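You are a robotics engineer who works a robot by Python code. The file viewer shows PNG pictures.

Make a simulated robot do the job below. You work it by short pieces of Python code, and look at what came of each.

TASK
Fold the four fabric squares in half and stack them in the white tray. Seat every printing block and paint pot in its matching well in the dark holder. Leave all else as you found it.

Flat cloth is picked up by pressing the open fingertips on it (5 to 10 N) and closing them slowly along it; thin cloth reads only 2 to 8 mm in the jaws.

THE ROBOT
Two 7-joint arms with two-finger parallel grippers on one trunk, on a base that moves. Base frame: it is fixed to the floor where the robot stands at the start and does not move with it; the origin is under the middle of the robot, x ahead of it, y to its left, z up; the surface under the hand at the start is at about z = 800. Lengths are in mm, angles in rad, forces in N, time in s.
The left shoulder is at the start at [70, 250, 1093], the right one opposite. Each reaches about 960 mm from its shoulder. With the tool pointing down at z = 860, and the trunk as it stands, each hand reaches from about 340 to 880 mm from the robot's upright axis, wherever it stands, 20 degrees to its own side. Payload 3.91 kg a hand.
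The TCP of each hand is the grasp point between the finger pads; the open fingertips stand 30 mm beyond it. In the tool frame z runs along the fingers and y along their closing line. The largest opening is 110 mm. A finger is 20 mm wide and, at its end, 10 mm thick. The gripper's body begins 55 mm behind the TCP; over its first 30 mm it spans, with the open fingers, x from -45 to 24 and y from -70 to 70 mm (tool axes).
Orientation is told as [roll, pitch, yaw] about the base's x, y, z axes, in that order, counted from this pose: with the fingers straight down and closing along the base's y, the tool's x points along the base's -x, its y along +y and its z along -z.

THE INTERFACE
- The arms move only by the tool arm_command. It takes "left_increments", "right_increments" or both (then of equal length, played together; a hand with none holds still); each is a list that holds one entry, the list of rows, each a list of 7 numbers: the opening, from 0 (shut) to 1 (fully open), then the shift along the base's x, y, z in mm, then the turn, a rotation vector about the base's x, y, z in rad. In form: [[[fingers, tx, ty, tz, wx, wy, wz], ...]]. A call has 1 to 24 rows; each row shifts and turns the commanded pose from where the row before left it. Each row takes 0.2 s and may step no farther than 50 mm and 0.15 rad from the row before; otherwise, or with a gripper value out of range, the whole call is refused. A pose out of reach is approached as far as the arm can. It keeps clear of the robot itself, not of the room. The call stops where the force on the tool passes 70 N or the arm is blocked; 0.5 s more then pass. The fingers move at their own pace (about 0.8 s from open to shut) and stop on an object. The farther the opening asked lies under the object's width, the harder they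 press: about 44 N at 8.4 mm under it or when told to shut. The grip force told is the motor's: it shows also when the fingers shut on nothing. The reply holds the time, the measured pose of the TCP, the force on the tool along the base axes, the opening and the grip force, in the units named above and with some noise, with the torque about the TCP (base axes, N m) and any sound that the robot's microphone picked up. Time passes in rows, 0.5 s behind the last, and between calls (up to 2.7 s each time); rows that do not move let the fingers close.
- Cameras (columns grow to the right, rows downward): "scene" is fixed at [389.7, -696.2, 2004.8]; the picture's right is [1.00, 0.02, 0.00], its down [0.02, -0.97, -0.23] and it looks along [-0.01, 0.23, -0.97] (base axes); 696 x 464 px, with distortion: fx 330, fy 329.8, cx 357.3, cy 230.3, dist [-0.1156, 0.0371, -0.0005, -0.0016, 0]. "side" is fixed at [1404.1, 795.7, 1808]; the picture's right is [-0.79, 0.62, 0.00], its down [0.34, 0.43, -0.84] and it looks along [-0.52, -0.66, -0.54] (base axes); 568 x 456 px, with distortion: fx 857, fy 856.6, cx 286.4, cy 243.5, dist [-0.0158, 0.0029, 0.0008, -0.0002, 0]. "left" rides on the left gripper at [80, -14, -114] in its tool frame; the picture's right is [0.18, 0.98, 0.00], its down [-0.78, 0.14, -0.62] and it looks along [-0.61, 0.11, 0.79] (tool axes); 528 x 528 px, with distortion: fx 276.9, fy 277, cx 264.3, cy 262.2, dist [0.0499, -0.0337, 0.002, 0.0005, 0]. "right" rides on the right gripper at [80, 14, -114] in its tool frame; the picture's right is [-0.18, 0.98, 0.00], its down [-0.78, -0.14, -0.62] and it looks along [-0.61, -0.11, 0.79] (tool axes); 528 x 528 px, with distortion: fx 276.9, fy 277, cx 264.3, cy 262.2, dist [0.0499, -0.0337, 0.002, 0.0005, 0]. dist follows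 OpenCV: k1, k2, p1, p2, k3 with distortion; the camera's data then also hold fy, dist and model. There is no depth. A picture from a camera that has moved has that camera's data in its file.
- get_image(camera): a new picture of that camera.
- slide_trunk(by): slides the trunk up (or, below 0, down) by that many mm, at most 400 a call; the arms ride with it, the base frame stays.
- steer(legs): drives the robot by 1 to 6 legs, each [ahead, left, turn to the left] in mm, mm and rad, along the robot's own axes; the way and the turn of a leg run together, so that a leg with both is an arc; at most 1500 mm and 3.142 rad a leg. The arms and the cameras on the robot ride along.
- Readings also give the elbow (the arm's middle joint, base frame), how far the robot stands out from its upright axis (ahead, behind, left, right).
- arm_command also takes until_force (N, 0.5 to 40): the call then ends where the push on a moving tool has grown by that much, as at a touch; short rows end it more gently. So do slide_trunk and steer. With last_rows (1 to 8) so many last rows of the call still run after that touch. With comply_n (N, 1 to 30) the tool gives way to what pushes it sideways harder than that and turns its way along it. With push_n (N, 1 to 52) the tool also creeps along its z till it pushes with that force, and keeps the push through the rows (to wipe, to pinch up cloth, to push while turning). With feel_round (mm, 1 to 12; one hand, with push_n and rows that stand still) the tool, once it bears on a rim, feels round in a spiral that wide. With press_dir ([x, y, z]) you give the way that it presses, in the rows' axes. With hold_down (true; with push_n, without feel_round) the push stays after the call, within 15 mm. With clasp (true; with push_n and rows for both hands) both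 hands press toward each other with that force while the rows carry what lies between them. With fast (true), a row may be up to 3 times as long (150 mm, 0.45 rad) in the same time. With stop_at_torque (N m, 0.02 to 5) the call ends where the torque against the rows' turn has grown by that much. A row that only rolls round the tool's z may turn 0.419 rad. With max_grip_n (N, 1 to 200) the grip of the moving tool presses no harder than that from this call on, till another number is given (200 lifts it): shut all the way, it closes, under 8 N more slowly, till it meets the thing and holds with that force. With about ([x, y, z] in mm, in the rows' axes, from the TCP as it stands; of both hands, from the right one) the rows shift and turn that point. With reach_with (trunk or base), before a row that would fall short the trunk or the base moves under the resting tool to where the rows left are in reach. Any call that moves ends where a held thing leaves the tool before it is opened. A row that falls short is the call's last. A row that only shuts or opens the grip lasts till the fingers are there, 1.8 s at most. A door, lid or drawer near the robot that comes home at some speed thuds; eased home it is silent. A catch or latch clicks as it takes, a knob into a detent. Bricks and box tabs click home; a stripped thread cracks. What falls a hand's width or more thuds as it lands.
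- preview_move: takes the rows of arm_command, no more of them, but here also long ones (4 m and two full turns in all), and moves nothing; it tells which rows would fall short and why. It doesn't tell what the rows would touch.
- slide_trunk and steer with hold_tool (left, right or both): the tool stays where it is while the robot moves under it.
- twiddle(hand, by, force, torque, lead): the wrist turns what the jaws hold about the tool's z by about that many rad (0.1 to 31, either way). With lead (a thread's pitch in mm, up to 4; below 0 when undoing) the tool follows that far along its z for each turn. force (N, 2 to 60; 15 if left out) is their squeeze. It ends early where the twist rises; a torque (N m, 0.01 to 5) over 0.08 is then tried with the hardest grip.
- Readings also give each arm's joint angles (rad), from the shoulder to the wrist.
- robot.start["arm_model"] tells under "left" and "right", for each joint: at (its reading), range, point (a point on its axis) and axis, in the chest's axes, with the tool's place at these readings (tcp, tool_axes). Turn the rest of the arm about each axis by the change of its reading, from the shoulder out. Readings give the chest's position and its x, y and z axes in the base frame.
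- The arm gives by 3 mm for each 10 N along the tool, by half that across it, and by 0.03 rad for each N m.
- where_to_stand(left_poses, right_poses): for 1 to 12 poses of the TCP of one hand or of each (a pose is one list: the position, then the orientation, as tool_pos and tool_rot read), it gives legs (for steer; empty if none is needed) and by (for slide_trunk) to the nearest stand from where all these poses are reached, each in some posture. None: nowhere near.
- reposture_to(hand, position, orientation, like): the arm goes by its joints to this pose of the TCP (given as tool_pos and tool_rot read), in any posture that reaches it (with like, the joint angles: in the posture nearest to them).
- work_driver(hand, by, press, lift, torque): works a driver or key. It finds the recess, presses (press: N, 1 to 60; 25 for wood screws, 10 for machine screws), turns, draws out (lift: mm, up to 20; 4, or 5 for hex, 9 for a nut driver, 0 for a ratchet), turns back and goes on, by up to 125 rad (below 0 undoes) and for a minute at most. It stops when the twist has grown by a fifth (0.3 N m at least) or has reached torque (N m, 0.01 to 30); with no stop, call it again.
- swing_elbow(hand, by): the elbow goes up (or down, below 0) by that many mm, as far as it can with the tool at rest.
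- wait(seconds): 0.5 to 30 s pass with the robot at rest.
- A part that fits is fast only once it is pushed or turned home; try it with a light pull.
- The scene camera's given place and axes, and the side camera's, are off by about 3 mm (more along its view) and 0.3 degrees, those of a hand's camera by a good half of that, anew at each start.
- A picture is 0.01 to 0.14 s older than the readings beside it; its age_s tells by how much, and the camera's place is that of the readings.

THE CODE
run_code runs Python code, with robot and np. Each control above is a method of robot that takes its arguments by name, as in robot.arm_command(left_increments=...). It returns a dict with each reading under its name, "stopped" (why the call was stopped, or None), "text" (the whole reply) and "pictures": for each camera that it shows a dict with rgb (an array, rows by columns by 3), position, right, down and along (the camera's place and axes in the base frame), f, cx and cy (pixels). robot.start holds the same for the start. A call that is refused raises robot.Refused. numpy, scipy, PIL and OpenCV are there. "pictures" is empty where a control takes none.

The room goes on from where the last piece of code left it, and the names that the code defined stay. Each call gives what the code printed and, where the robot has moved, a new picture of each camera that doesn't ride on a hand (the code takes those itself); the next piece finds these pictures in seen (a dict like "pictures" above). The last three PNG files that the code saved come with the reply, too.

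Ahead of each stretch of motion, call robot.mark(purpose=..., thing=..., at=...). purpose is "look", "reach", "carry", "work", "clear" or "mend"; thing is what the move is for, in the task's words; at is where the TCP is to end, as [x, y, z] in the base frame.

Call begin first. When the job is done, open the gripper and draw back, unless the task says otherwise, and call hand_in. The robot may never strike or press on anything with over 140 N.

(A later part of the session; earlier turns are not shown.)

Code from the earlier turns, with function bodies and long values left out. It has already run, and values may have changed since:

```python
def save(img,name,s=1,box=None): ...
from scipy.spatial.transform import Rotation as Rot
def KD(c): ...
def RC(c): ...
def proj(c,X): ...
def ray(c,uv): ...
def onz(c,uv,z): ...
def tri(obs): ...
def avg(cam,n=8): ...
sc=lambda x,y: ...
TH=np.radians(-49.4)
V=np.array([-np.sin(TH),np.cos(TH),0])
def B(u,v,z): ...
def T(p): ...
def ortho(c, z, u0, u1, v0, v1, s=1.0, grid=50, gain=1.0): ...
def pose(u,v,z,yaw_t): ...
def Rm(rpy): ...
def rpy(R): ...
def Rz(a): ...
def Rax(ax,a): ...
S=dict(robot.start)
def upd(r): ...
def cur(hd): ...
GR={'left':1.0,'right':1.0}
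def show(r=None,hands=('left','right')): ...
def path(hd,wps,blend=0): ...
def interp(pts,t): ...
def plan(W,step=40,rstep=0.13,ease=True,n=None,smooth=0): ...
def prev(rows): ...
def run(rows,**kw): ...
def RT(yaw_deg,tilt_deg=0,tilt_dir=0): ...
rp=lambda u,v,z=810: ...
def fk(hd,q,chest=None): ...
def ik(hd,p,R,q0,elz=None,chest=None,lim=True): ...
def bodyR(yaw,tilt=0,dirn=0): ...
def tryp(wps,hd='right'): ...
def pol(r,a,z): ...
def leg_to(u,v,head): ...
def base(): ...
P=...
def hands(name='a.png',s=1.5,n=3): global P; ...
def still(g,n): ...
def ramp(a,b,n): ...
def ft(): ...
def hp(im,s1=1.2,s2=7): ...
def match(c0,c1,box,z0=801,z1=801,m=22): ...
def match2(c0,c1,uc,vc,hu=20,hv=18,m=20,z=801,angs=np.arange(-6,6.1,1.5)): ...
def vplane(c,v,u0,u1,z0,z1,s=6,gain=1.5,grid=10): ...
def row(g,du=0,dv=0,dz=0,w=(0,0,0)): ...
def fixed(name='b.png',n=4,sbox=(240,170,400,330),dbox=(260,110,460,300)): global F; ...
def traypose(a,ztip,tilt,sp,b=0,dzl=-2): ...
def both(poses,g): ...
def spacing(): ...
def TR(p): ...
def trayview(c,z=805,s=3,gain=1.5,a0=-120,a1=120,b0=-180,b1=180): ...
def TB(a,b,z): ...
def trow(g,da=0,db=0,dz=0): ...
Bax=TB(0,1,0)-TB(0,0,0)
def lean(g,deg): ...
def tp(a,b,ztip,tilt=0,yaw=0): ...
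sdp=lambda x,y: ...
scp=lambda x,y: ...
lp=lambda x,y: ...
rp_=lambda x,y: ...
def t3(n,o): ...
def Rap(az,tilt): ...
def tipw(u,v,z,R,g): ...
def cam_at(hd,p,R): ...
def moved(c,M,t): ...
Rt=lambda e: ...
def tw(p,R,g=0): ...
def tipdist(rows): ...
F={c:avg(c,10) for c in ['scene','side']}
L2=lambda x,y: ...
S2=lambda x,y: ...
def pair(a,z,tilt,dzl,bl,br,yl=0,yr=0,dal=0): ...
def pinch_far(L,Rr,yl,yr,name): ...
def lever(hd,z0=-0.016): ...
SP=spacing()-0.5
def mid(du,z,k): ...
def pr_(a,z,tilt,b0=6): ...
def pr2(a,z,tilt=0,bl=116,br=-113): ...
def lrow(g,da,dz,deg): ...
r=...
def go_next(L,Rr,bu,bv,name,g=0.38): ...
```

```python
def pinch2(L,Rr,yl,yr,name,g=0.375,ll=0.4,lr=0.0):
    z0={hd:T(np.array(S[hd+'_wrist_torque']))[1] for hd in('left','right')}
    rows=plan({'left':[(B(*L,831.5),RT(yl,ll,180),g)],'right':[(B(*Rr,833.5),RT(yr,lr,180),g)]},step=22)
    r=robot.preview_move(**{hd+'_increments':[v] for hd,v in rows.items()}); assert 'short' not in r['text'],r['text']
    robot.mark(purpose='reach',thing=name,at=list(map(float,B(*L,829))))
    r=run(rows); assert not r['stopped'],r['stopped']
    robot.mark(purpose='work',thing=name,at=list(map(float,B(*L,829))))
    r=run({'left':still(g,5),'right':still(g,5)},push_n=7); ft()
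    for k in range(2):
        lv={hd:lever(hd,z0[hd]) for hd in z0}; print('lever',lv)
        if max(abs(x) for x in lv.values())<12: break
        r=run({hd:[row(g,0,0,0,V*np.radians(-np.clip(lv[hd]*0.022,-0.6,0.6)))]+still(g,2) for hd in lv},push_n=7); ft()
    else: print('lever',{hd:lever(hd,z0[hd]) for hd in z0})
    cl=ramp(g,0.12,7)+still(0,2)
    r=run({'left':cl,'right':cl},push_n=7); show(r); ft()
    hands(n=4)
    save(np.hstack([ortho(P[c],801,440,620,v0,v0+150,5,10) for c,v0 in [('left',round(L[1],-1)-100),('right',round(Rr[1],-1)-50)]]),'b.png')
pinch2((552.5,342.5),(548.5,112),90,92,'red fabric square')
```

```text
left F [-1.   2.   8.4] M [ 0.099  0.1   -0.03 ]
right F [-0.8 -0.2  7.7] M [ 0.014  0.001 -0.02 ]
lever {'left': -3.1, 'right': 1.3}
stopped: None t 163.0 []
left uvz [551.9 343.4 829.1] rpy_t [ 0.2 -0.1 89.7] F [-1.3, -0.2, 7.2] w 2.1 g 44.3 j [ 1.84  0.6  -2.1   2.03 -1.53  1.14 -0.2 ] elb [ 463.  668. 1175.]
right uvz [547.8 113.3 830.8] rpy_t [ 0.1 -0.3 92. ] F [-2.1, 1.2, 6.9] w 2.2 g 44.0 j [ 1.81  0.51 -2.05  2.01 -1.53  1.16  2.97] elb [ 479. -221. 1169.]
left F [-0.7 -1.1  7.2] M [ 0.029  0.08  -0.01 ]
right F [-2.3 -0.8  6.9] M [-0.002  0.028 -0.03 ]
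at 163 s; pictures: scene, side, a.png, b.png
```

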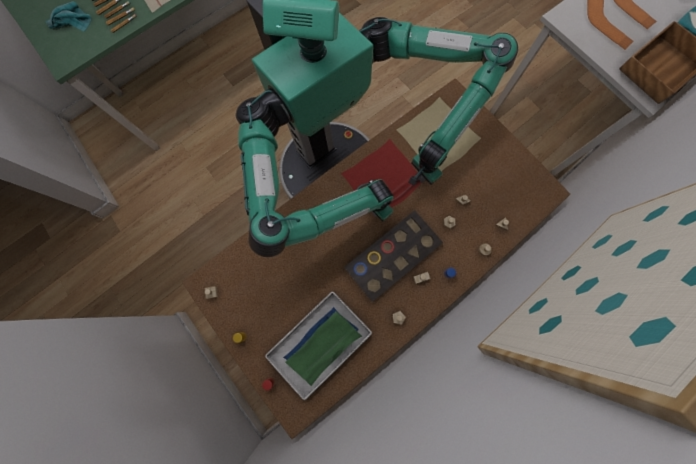

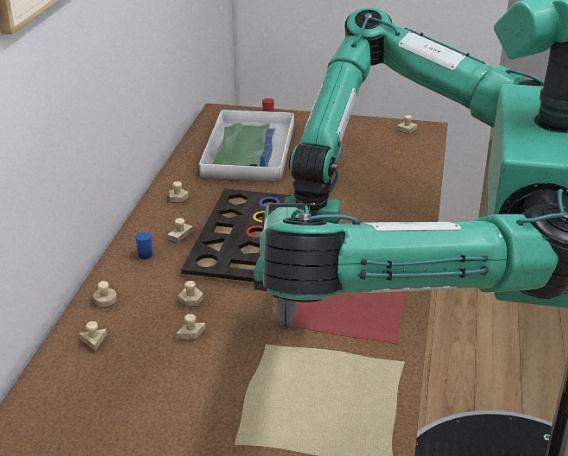

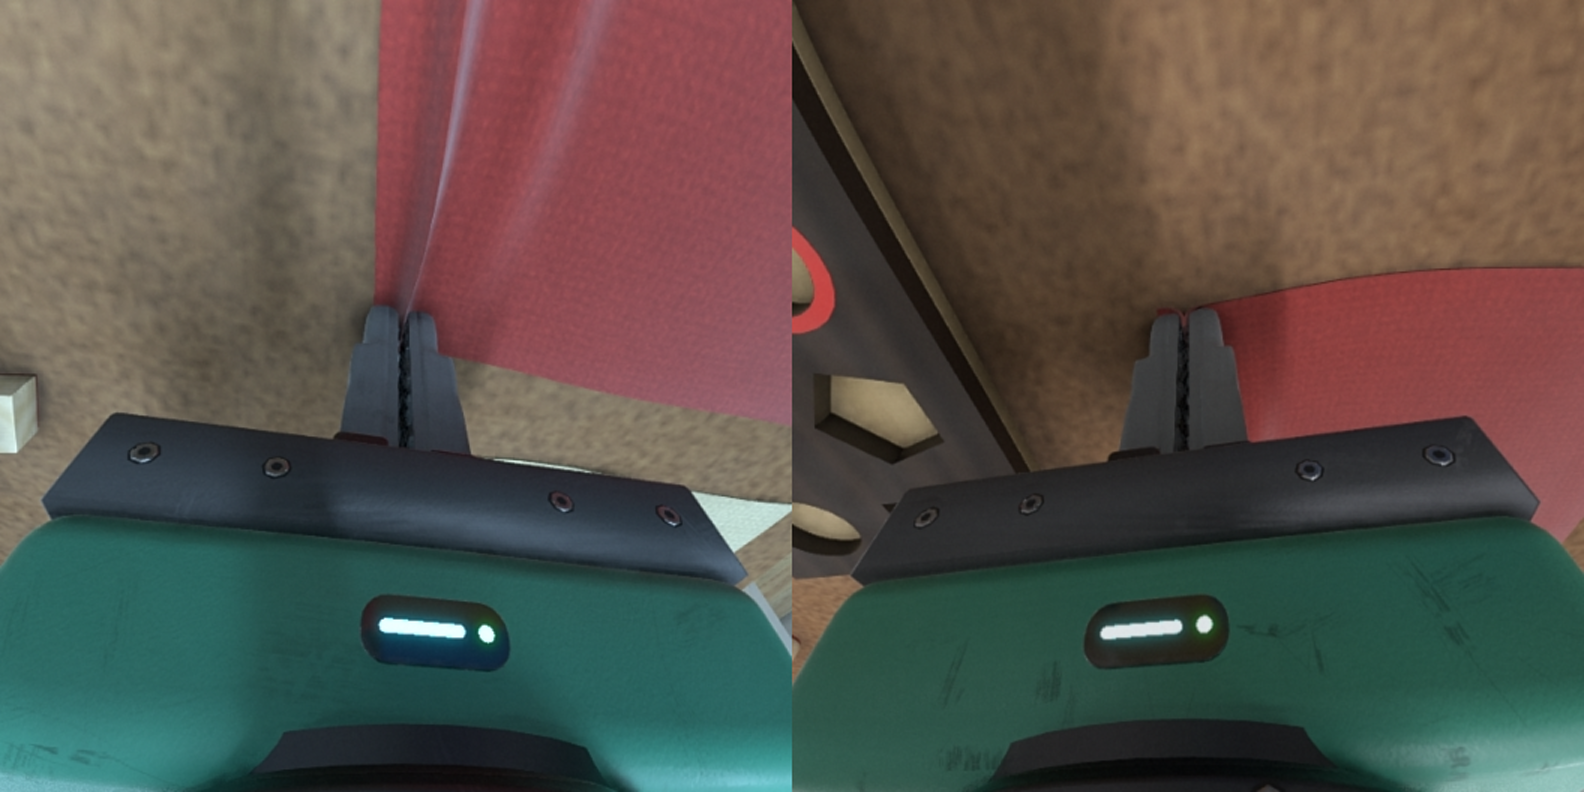

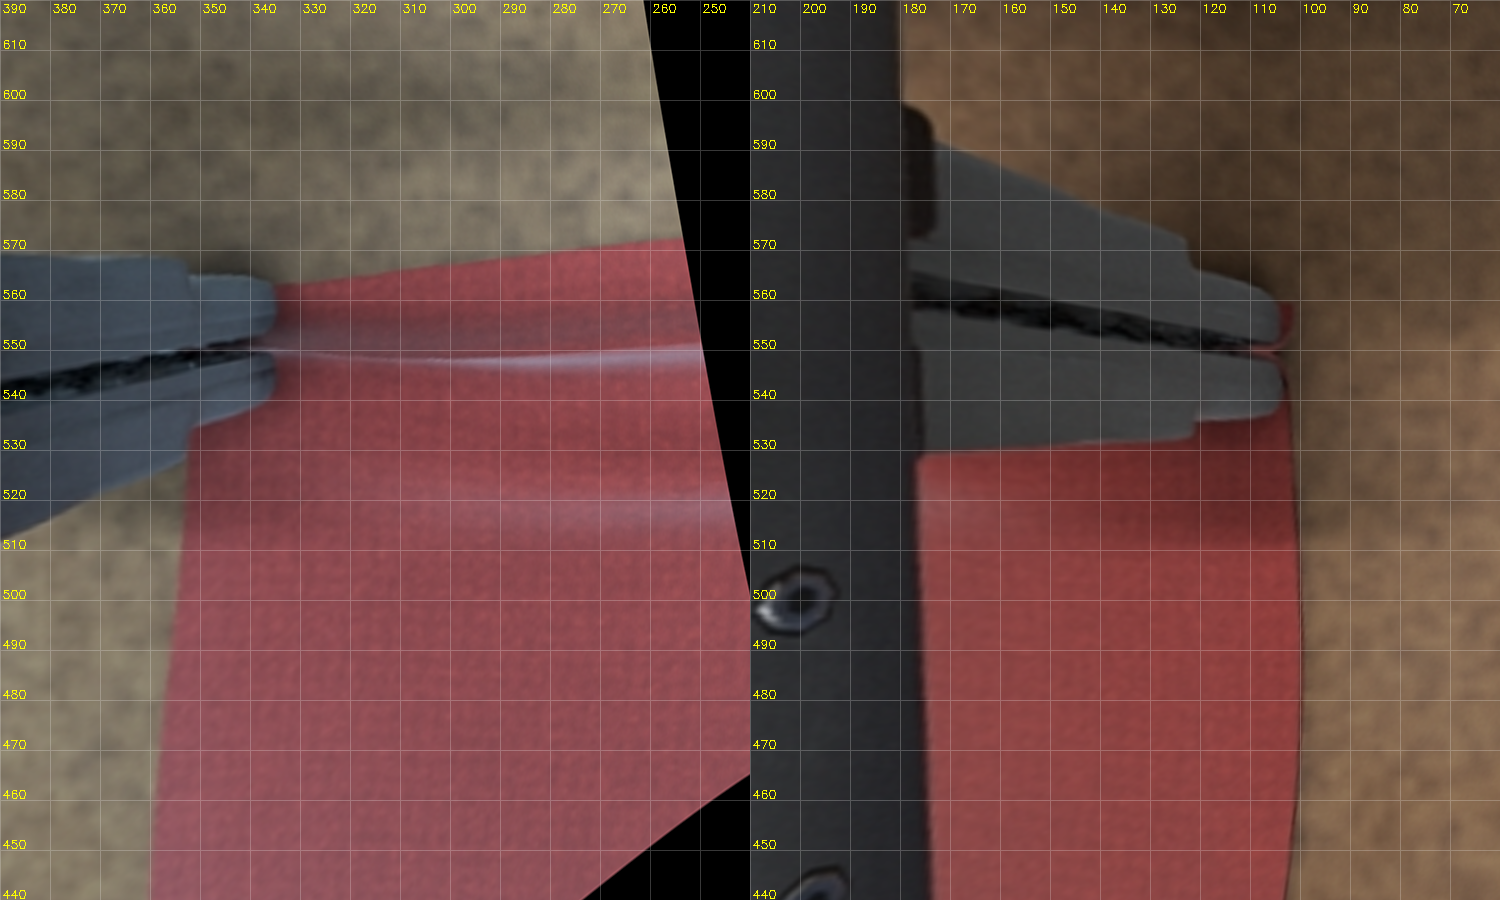

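```python
def lift_carry(name,a0,z0):
    global SP
    SP=spacing()-0.5
    b=base()[0]; d=B(*(b-np.array([62,-265])),0)
    pl,Rl=cur('left'); pr,Rr=cur('right')
    q=pair(-190,1074,3,-2,4+SP/2,4-SP/2); q={hd:(q[hd][0]+d,q[hd][1]) for hd in q}
    def mix(k,z):
        out={}
        for hd,p0,R_ in (('left',pl,Rl),('right',pr,Rr)):
            p=p0*(1-k)+q[hd][0]*k; p[2]=p0[2]*(1-z)+q[hd][0][2]*z
            out[hd]=(p,Rot.from_rotvec(Rot.from_matrix(q[hd][1]@R_.T).as_rotvec()*k).as_matrix()@R_)
        return out
    rows=plan(both([mix(0,0.12),mix(0.3,0.65),mix(1,1)],0),step=30,smooth=1)
    r=robot.preview_move(**{hd+'_increments':[v] for hd,v in rows.items()}); assert 'short' not in r['text'],r['text']
    robot.mark(purpose='carry',thing=name,at=list(map(float,pr_(a0,z0,16,4)['left'][0])))
    r=run(rows); show(r); assert not r['stopped']
    assert min(S['left_width'],S['right_width'])>1
    r=upd(robot.steer(legs=[leg_to(62,-265,TH)])); show(r); print(base()); assert not r['stopped']
    rows=plan(both([pr_(-40,1074,9,4),pr_(a0-12,1070,15,4),pr_(a0,z0,16,4)],0),step=30,smooth=1)
    r=robot.preview_move(**{hd+'_increments':[v] for hd,v in rows.items()}); assert 'short' not in r['text'],r['text']
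    r=run(rows); show(r)
    for _ in range(10): robot.get_image(camera='side')
    hands(); fixed(sbox=(250,270,390,410),dbox=(160,0,350,200))
lift_carry('red fabric square',61,1048)
```

```text
stopped: None t 166.3 []
left uvz [ 582.3  235.7 1099.6] rpy_t [-2.7  0.3 95.2] F [-0.9, -0.4, 0.2] w 2.1 g 44.3 j [ 2.18  0.37 -1.8   1.74 -1.06  1.48 -0.2 ] elb [ 446.  586. 1307.]
right uvz [ 601.9    6.7 1101. ] rpy_t [-3.1  0.4 95.2] F [0.0, 0.4, 0.3] w 2.2 g 44.1 j [ 2.18  0.75 -1.83  1.83 -1.16  1.6   2.51] elb [ 383. -300. 1264.]
stopped: None t 169.6 []
left uvz [ 585.5 -249.  1098.5] rpy_t [-2.7  0.3 95.1] F [-0.9, -0.5, 0.6] w 2.1 g 44.2 j [ 2.18  0.37 -1.8   1.74 -1.06  1.48 -0.2 ] elb [ 449.  102. 1306.]
right uvz [ 605.  -478.6 1100.5] rpy_t [-3.1  0.3 95.1] F [0.3, 0.6, 0.3] w 2.2 g 44.2 j [ 2.18  0.75 -1.83  1.83 -1.16  1.6   2.51] elb [ 385. -784. 1264.]
(array([  65.2, -270. ]), -0.33)
stopped: None t 172.5 []
left uvz [ 828.1 -217.2 1074.8] rpy_t [-16.1  -0.1  94.8] F [-1.1, -0.4, 0.5] w 2.1 g 44.1 j [ 1.99  0.19 -1.89  1.06 -1.33  1.41 -0.66] elb [ 500.   33. 1247.]
right uvz [ 848.3 -445.8 1077. ] rpy_t [-15.8   0.   95. ] F [-0.1, 0.1, -0.1] w 2.1 g 43.8 j [ 1.96  0.38 -1.85  1.07 -1.35  1.4   2.14] elb [ 485. -656. 1231.]
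at 173 s; pictures: scene, side, a.png, b.png
```

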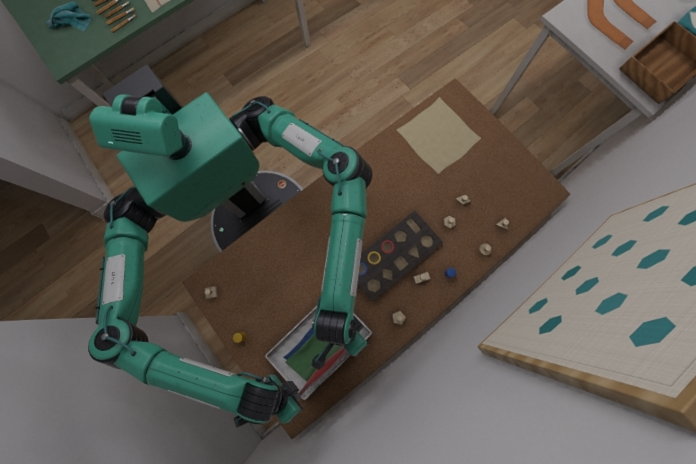

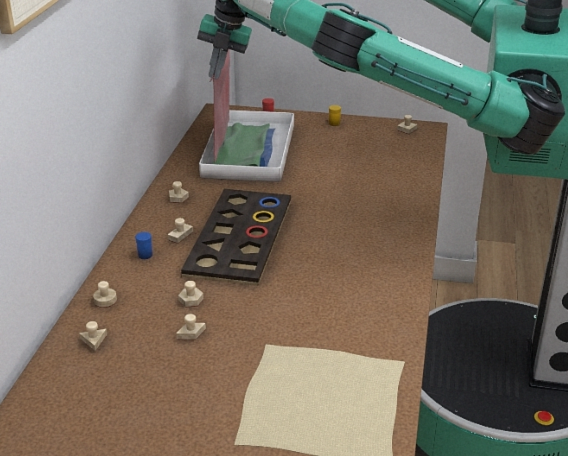

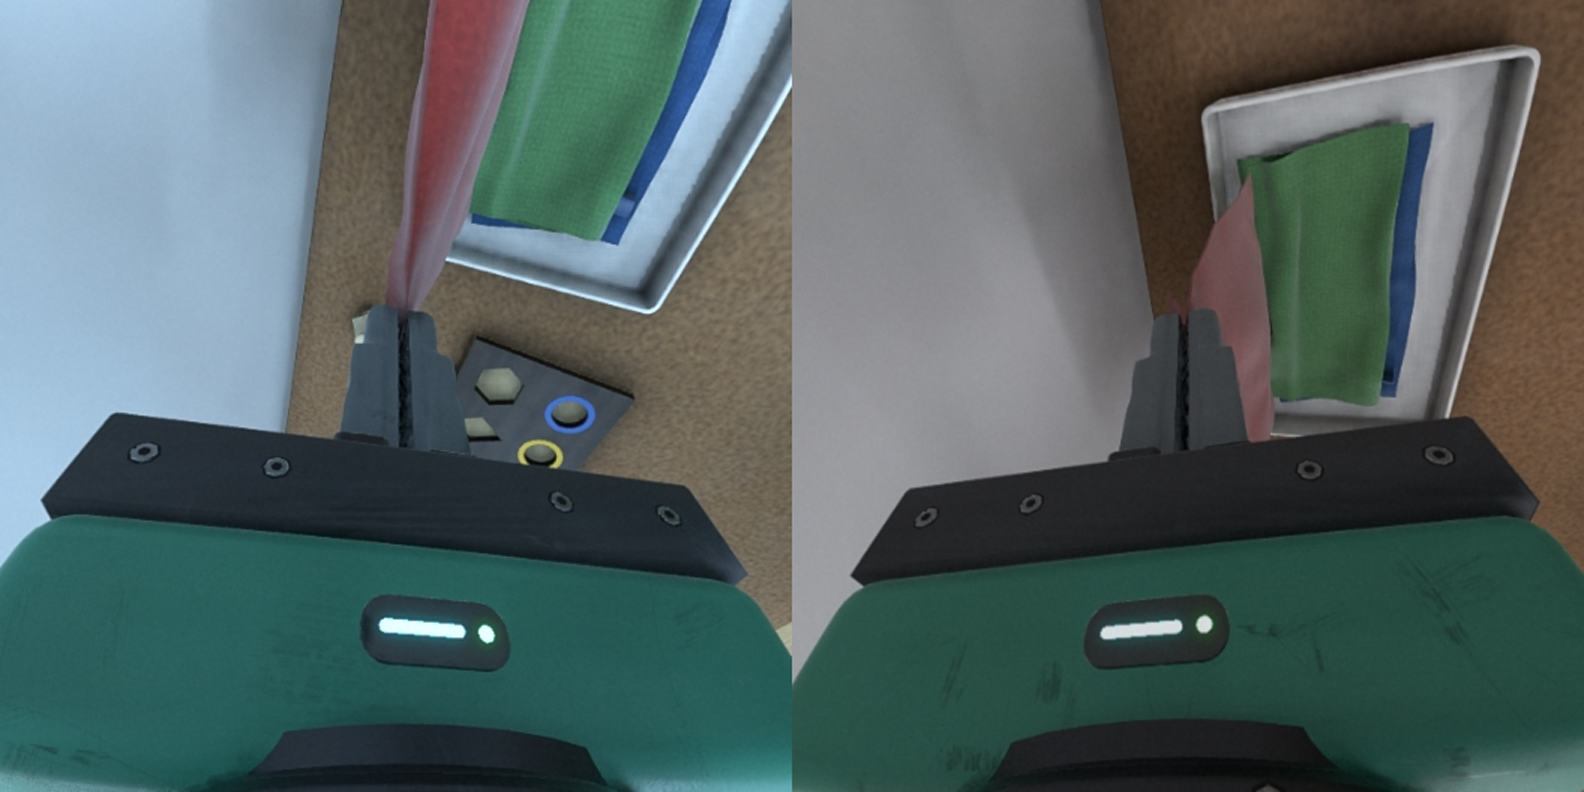

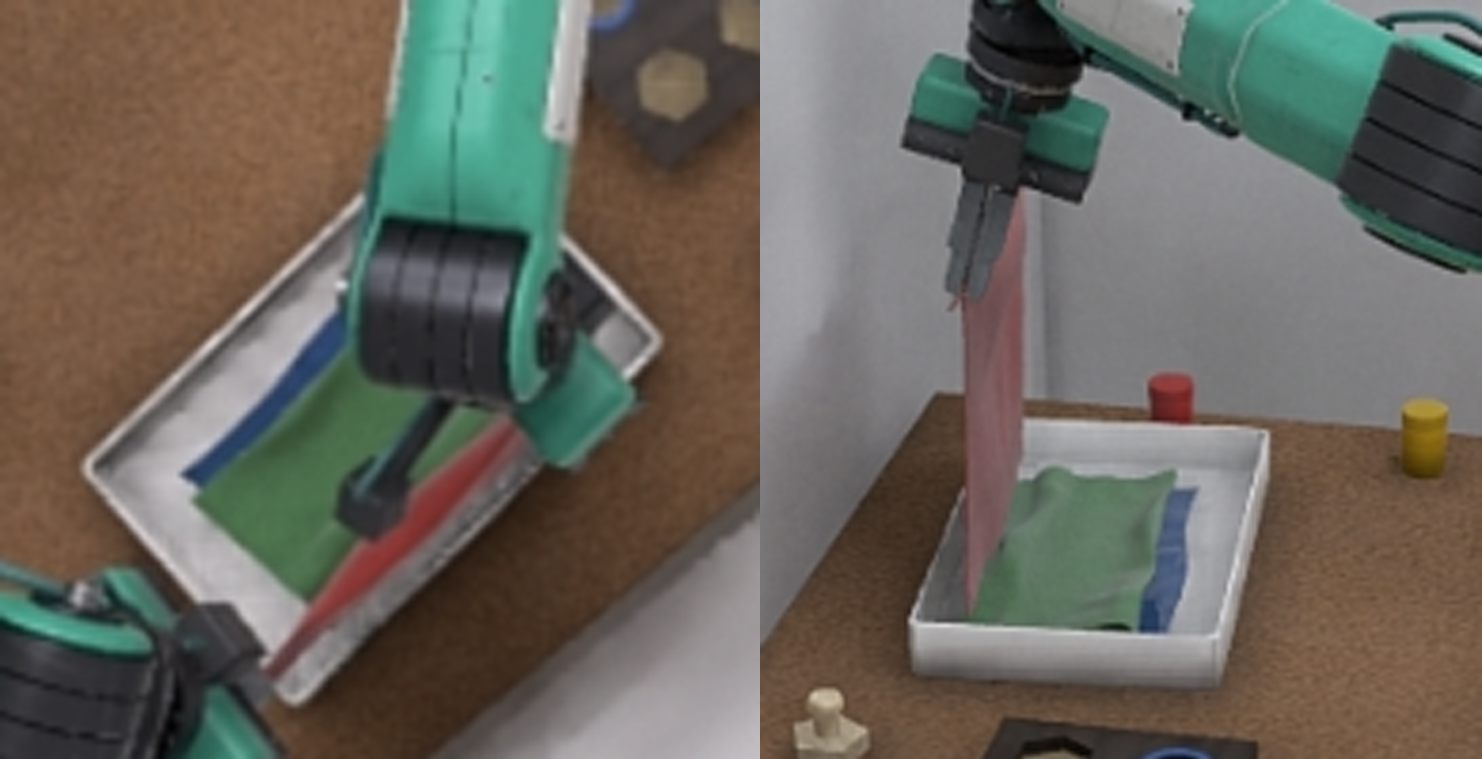

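```python
for z in (835,845): print(TR(onz(P['right'],[(305.3,117.3)],z)).round(),TR(onz(F['side'],[(160+(972-760)/3.8,618/3.8)],z)).round())
ps=[pr_(58,1036,15,0),pr_(48,1022,14,-1),pr_(27,1003,12,-1),pr_(-24,955,6,0),pr_(-72,908,0,1)]
rows=plan(both(ps,0),step=14,smooth=1); print(len(rows['left']))
robot.mark(purpose='work',thing='red fabric square',at=list(map(float,ps[-1]['left'][0])))
r=run(rows); show(r); hands(); fixed(sbox=(250,270,390,410),dbox=(170,40,340,200))
save(np.hstack([trayview(P['left'],818,gain=1,b0=0,s=4),trayview(P['right'],818,b1=0,s=4,gain=1.2)]),'c.png')
```

```text
[[  72. -117.  835.]] [[ 67. 128. 835.]]
[[  71. -119.  845.]] [[ 64. 147. 845.]]
15
stopped: None t 177.0 []
left uvz [ 704.  -231.6  936.6] rpy_t [ 0.3  0.  95. ] F [-0.4, -0.4, 0.8] w 2.1 g 43.3 j [ 1.88  0.3  -1.93  1.45 -1.24  1.35 -0.42] elb [ 507.   77. 1203.]
right uvz [ 724.5 -460.1  938.7] rpy_t [-0.1  0.  94.9] F [0.3, 0.4, 0.2] w 2.2 g 44.1 j [ 1.87  0.57 -1.93  1.5  -1.31  1.4   2.35] elb [ 467. -724. 1190.]
at 177 s; pictures: scene, side, a.png, b.png, c.png
```

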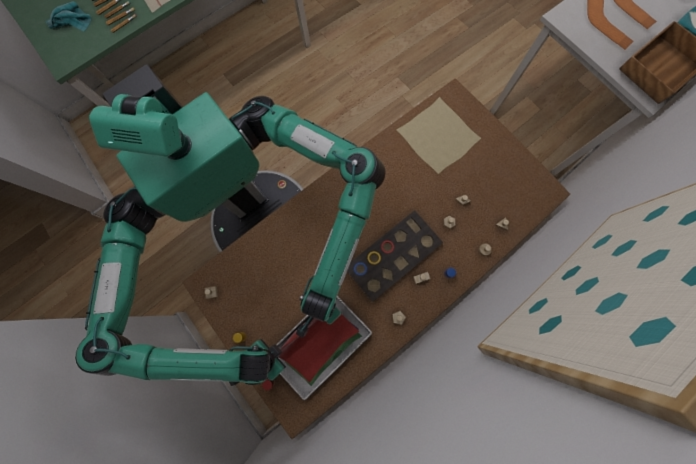

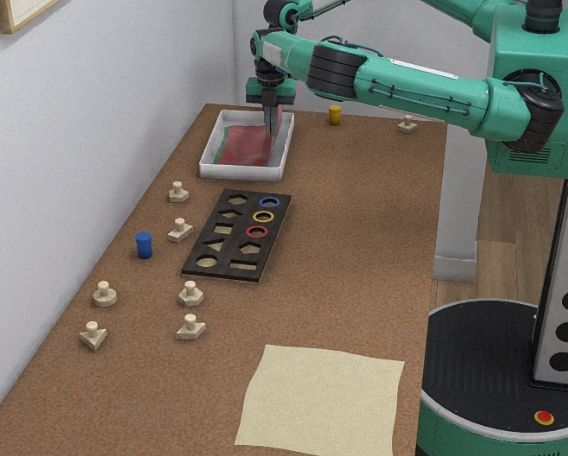

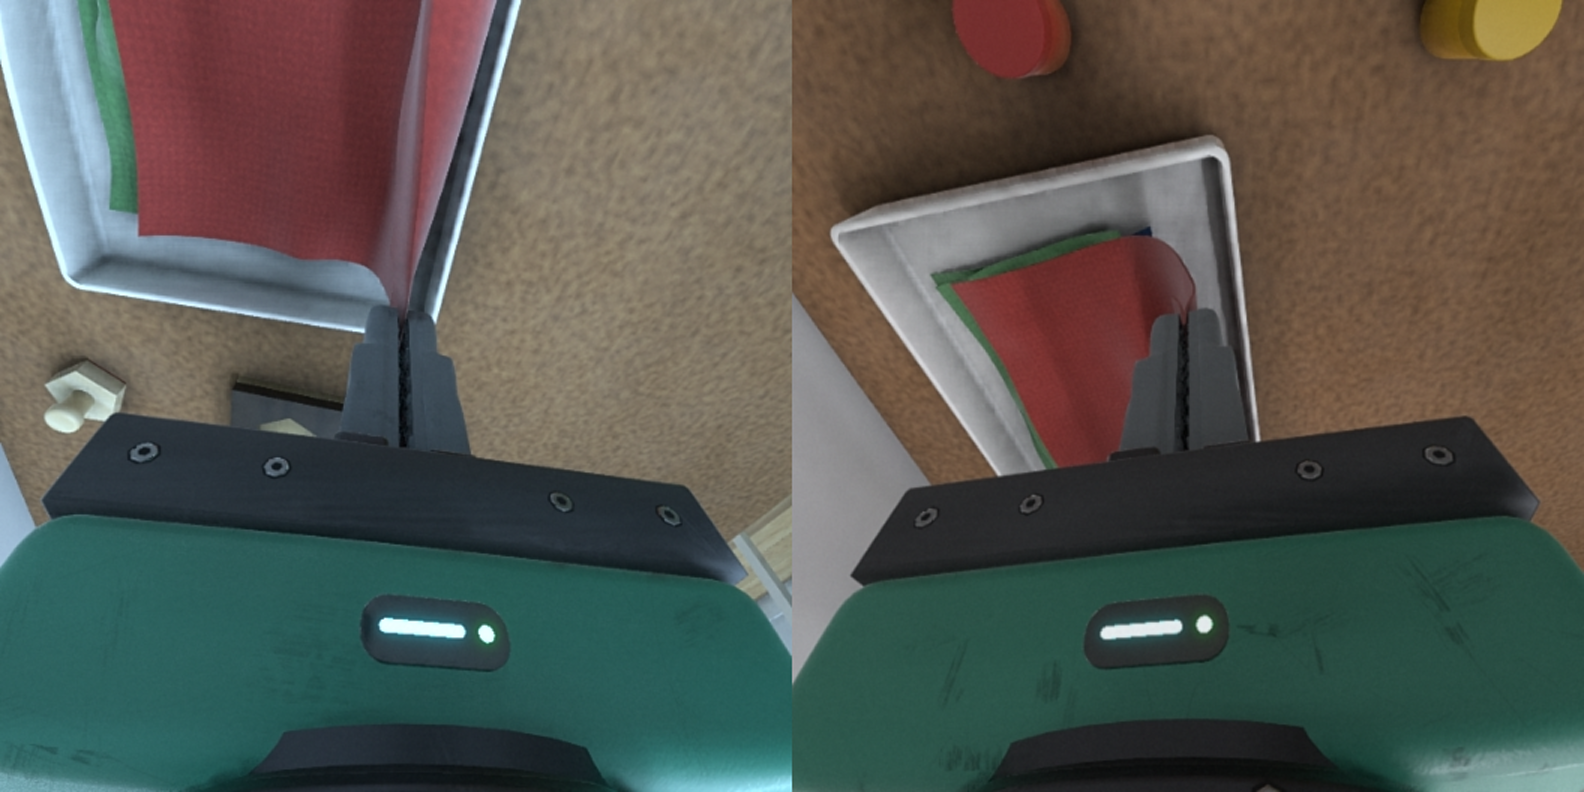

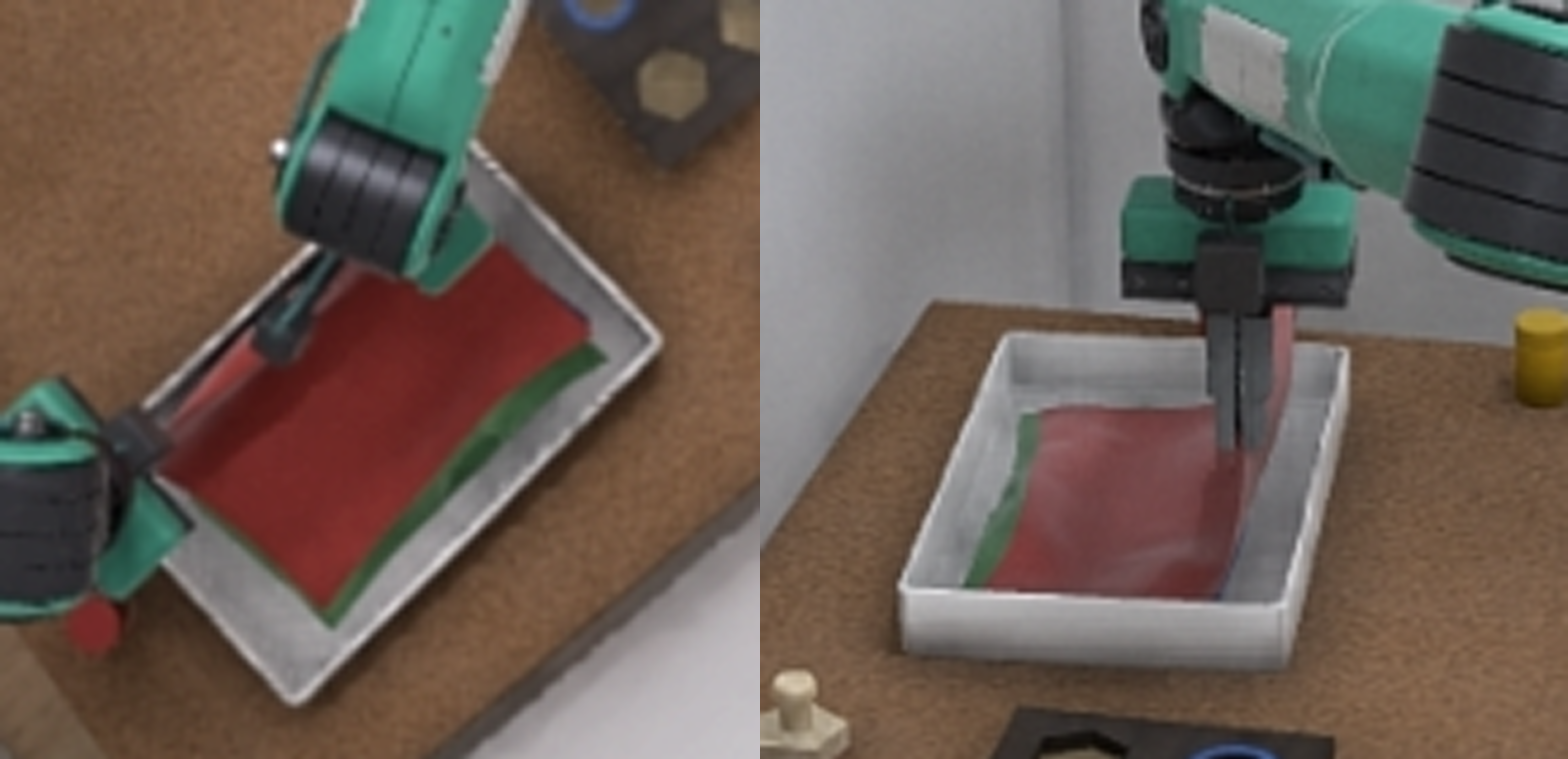

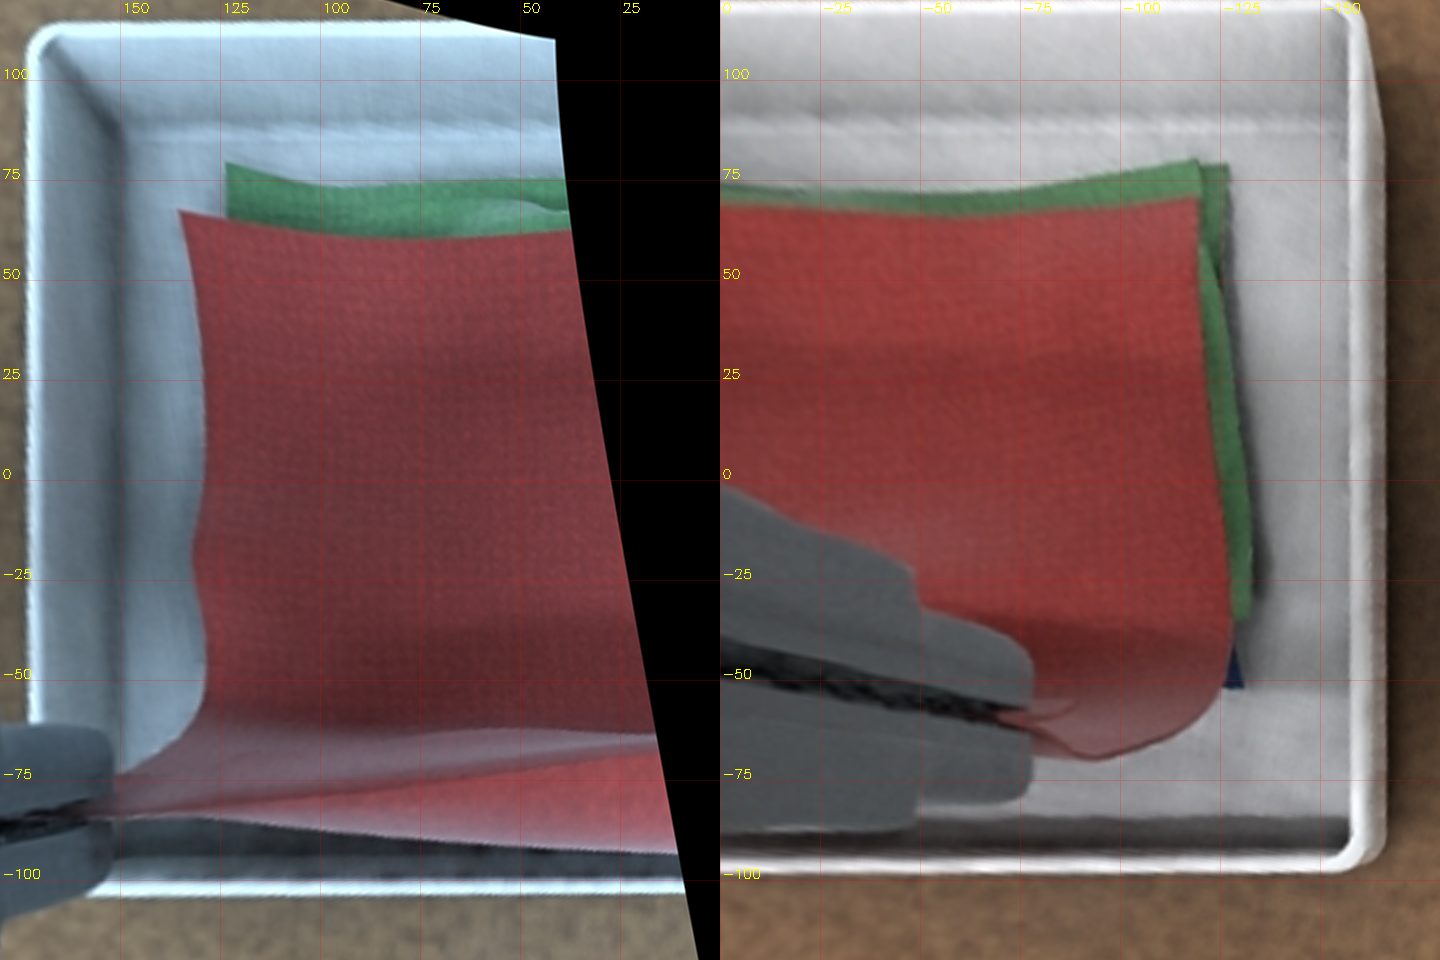

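```python
for hd in ('left','right'):
    p,R=cur(hd); print(hd, TR(p))
print(GR)
hands()
```

```text
left [-72.11399971 116.09363952 936.6       ]
right [ -71.68780247 -113.30884162  938.7       ]
{'left': 0.0, 'right': 0.0}
at 177 s; pictures: a.png
```

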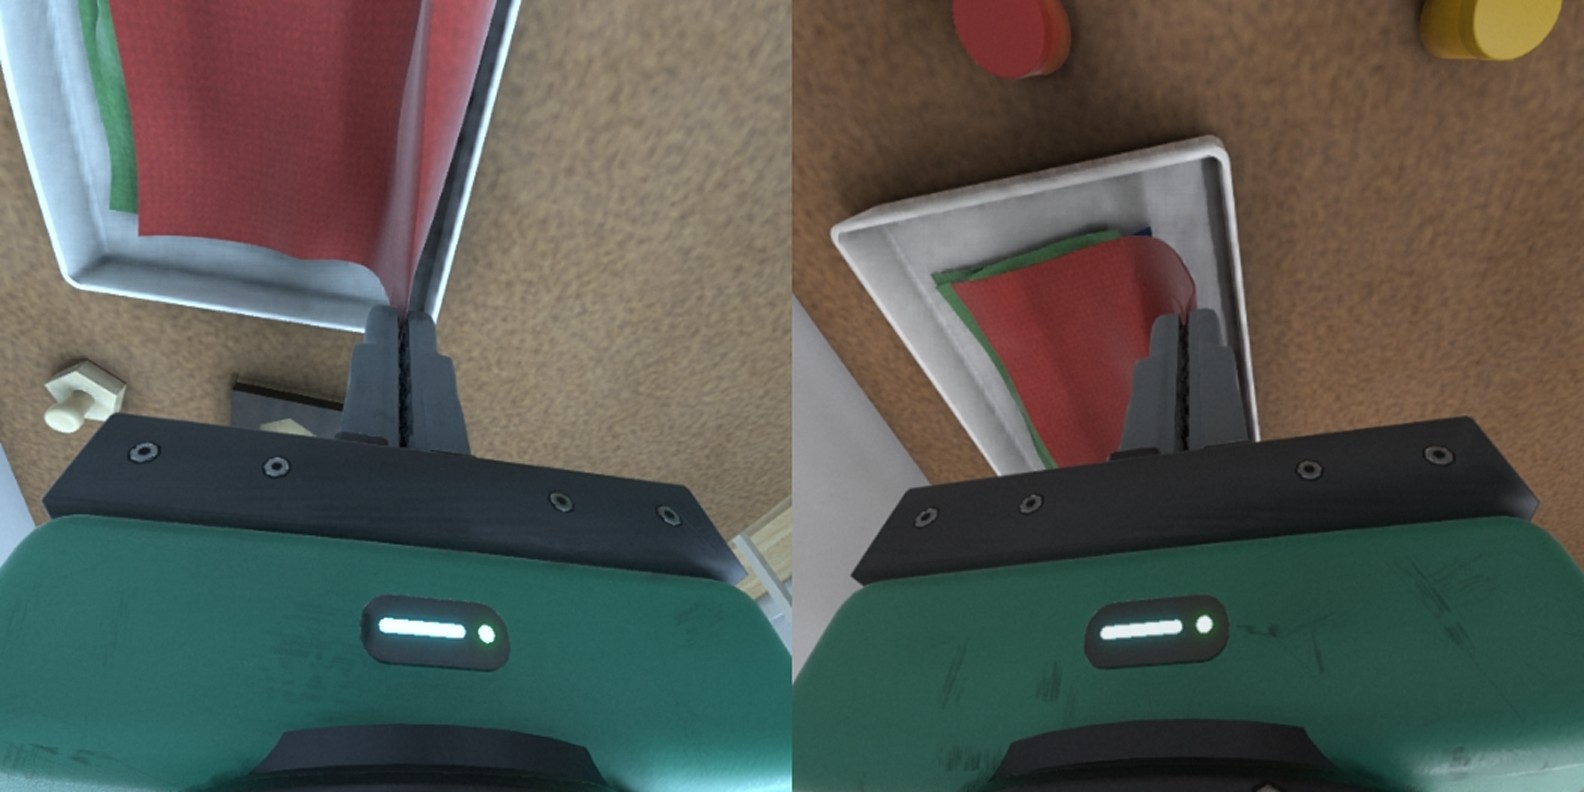

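```python
ps=[pr2(-42,902,0,118,-111),pr2(-2,884,0,120,-109),pr2(27,858,0,122,-107),pr2(41,835,0,122,-107),pr2(36,821,0,122,-107)]
rows=plan(both(ps,0),step=14,smooth=1); print(len(rows['left']),tipdist(rows))
r=robot.preview_move(**{hd+'_increments':[v] for hd,v in rows.items()}); assert 'short' not in r['text'],r['text']
robot.mark(purpose='work',thing='red fabric square',at=list(map(float,ps[-1]['left'][0])))
r=run(rows,until_force=8) if False else run(rows); show(r); ft()
hands(); fixed(sbox=(250,270,390,410),dbox=(170,40,340,200))
save(np.hstack([trayview(P[c],815,2.5,1.5) for c in ('left','right')]),'c.png')
```

```text
13 [229. 229. 229. 229. 229. 229. 229. 229. 229. 229. 229. 229. 229.]
stopped: None t 180.1 []
left uvz [ 811.3 -216.4  848.6] rpy_t [-0.5 -0.1 95. ] F [-0.6, -0.5, 1.2] w 2.1 g 43.8 j [ 1.68  0.16 -1.96  0.98 -1.28  1.31 -0.71] elb [ 532.   20. 1128.]
right uvz [ 831.5 -444.   850.6] rpy_t [-0.1  0.1 94.9] F [-0.3, 0.3, 1.7] w 2.2 g 43.7 j [ 1.66  0.32 -1.92  0.98 -1.32  1.35  2.09] elb [ 518. -635. 1120.]
left F [-0.  -0.8  1.2] M [ 0.102 -0.035 -0.01 ]
right F [-0.4 -0.   1.7] M [ 0.011 -0.049 -0.03 ]
at 180 s; pictures: scene, side, a.png, b.png, c.png
```

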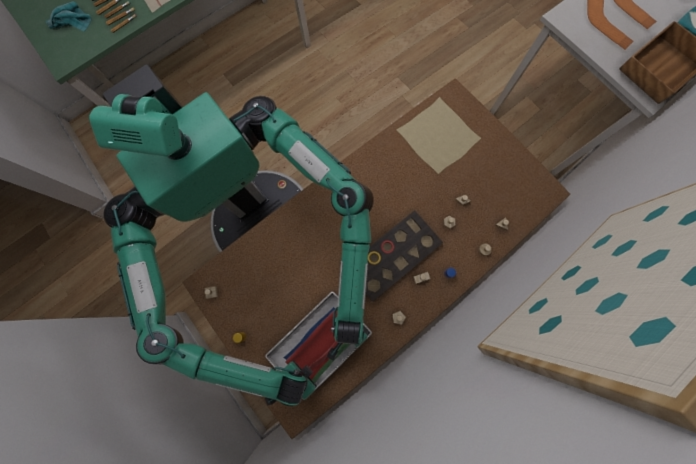

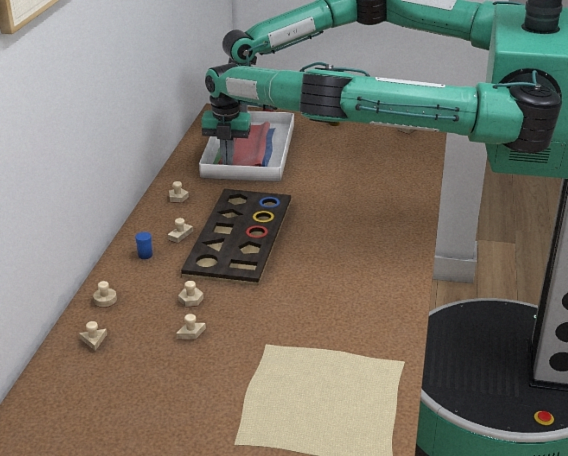

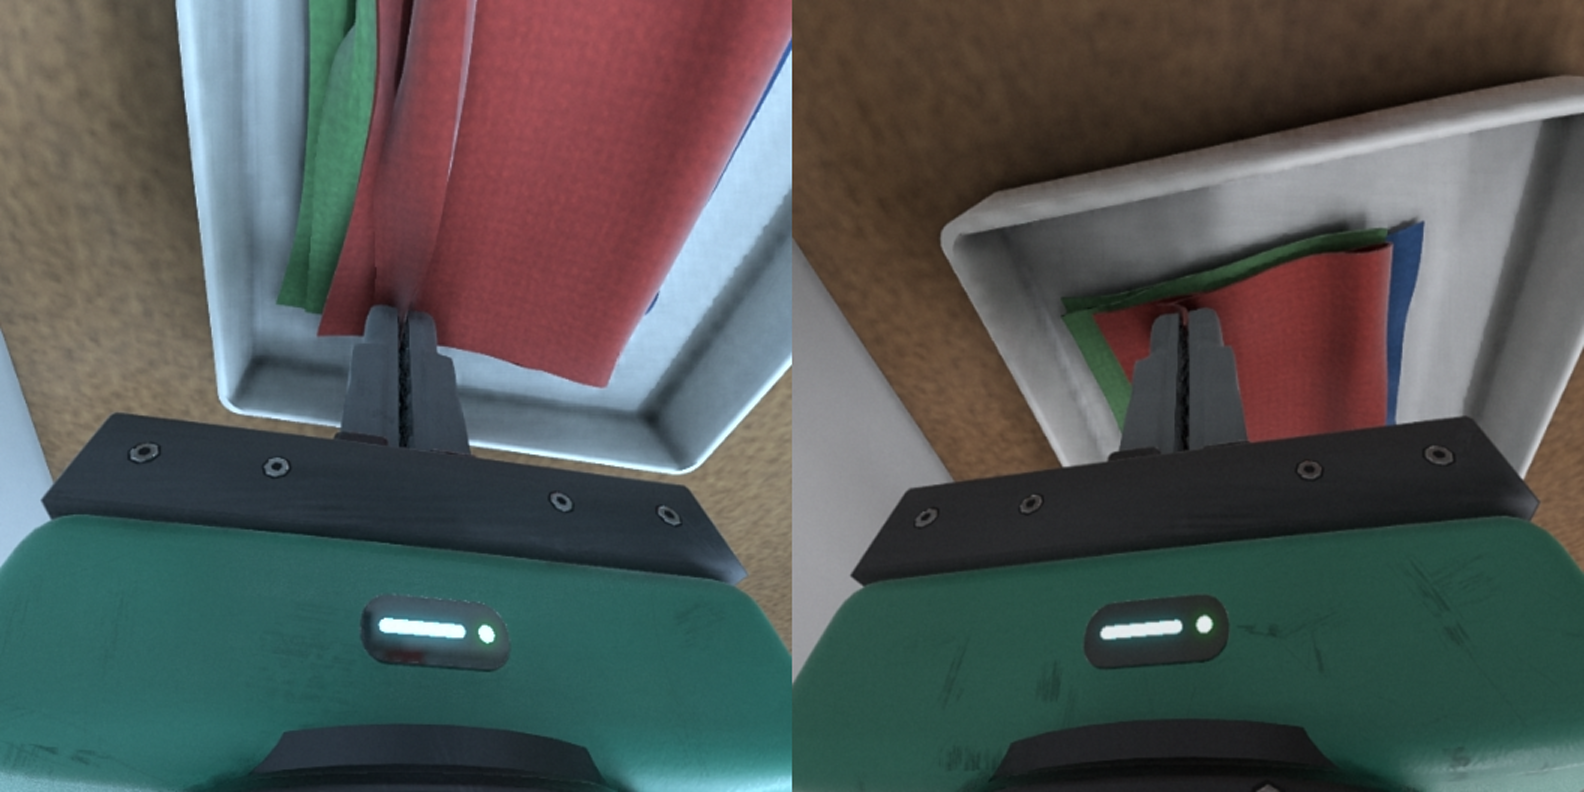

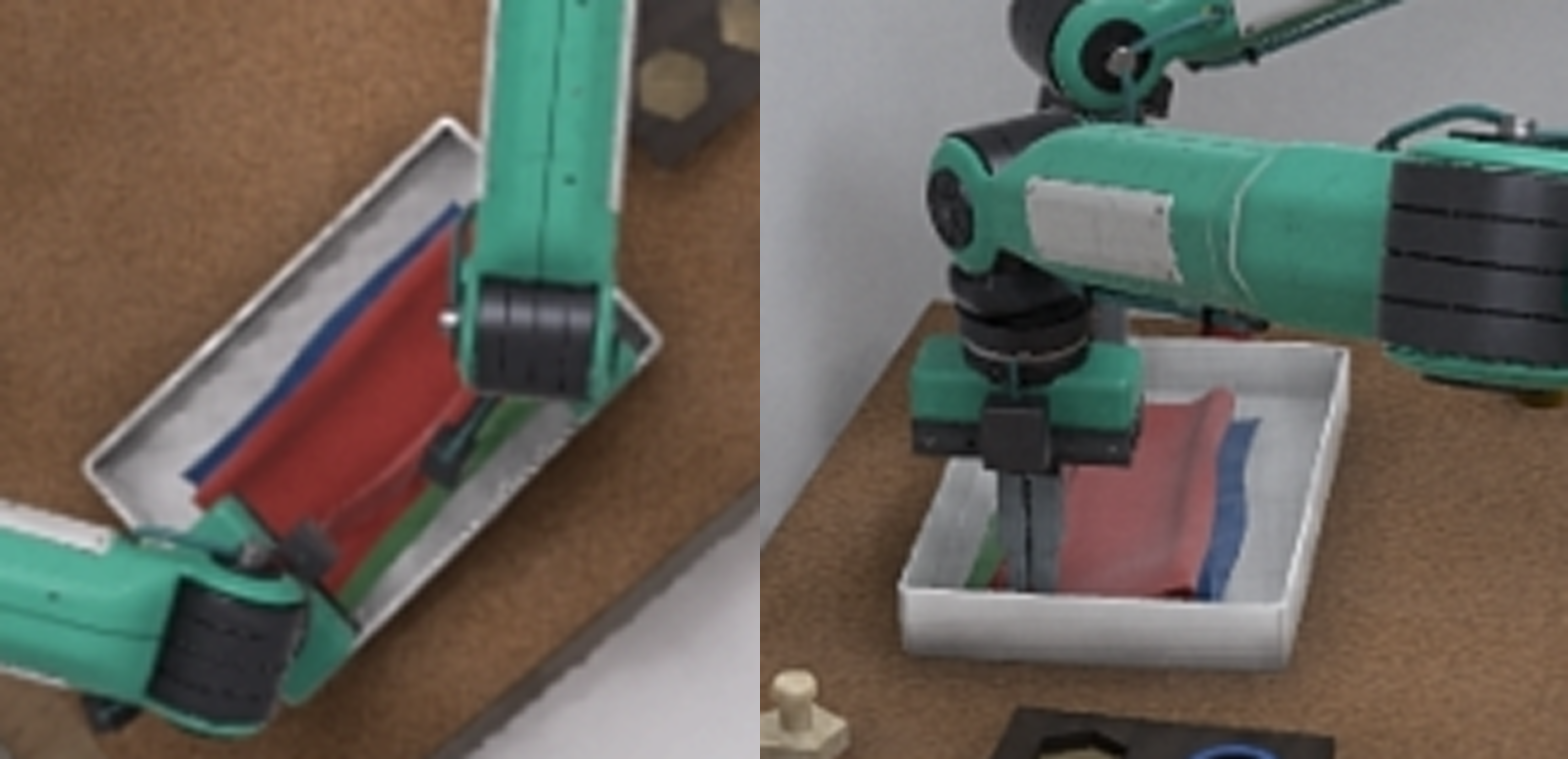

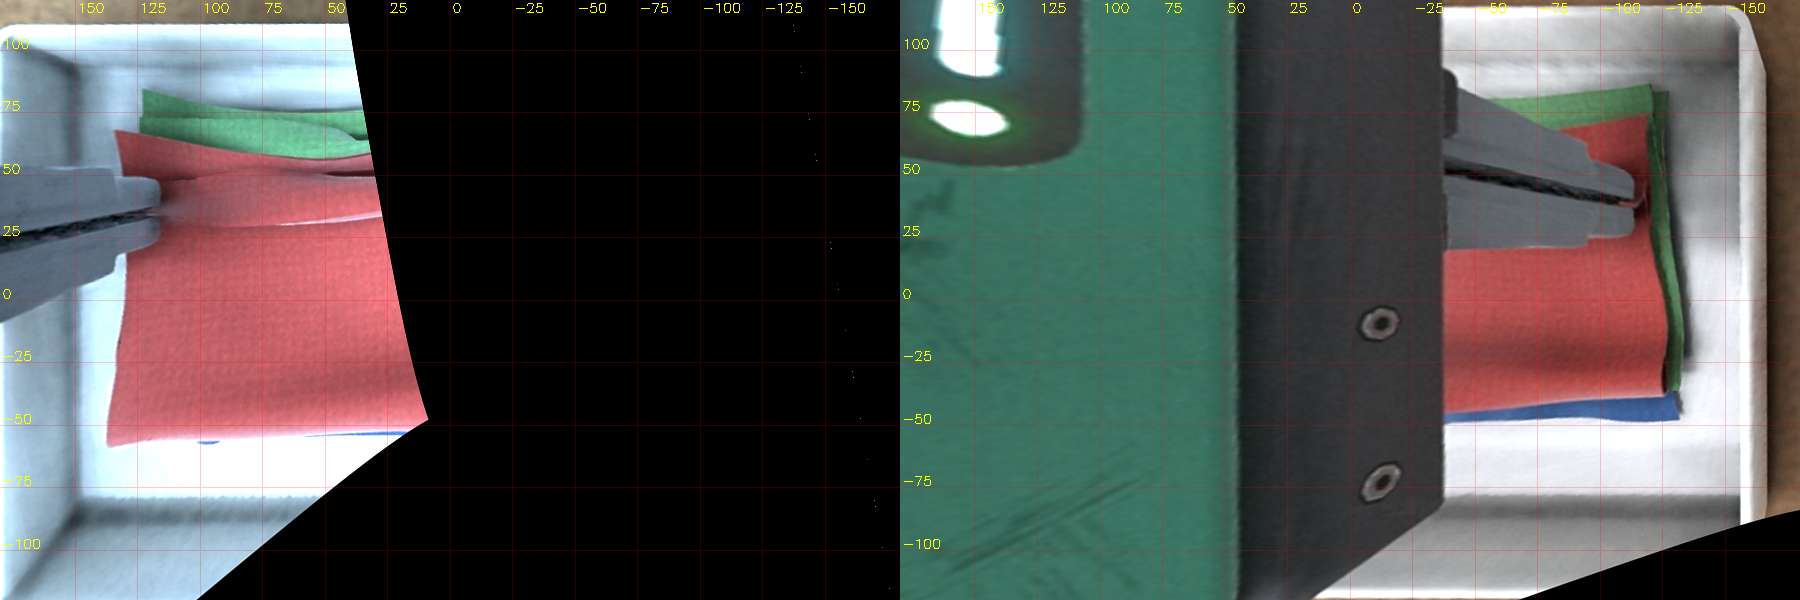

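```python
robot.mark(purpose='work',thing='red fabric square',at=list(map(float,cur('left')[0]-[0,0,8])))
rw=[lrow(0,0,-3.5,0.5),lrow(0,-0.3,-2.5,0.5),lrow(0,-0.3,-1.5,0.3),trow(0),trow(0)]
r=run({'left':rw,'right':rw}); show(r); ft()
print(Bax, T(Bax))
```

```text
stopped: None t 181.1 []
left uvz [ 810.8 -216.5  841.4] rpy_t [ 1.1 -0.1 95.2] F [-0.3, -0.5, 1.2] w 2.1 g 44.3 j [ 1.66  0.15 -1.96  0.95 -1.26  1.33 -0.73] elb [ 533.   15. 1121.]
right uvz [ 830.9 -444.3  844.8] rpy_t [ 1.1  0.1 95.2] F [-0.5, 0.5, 2.7] w 2.2 g 44.1 j [ 1.65  0.31 -1.92  0.95 -1.31  1.36  2.08] elb [ 519. -630. 1116.]
left F [ 0.2 -0.6  1.2] M [ 0.06  -0.038 -0.02 ]
right F [-0.7 -0.1  2.7] M [ 0.004 -0.056 -0.01 ]
[0.69966334 0.71447268 0.        ] [-0.08715574  0.9961947   0.        ]
at 181 s; pictures: scene, side
```

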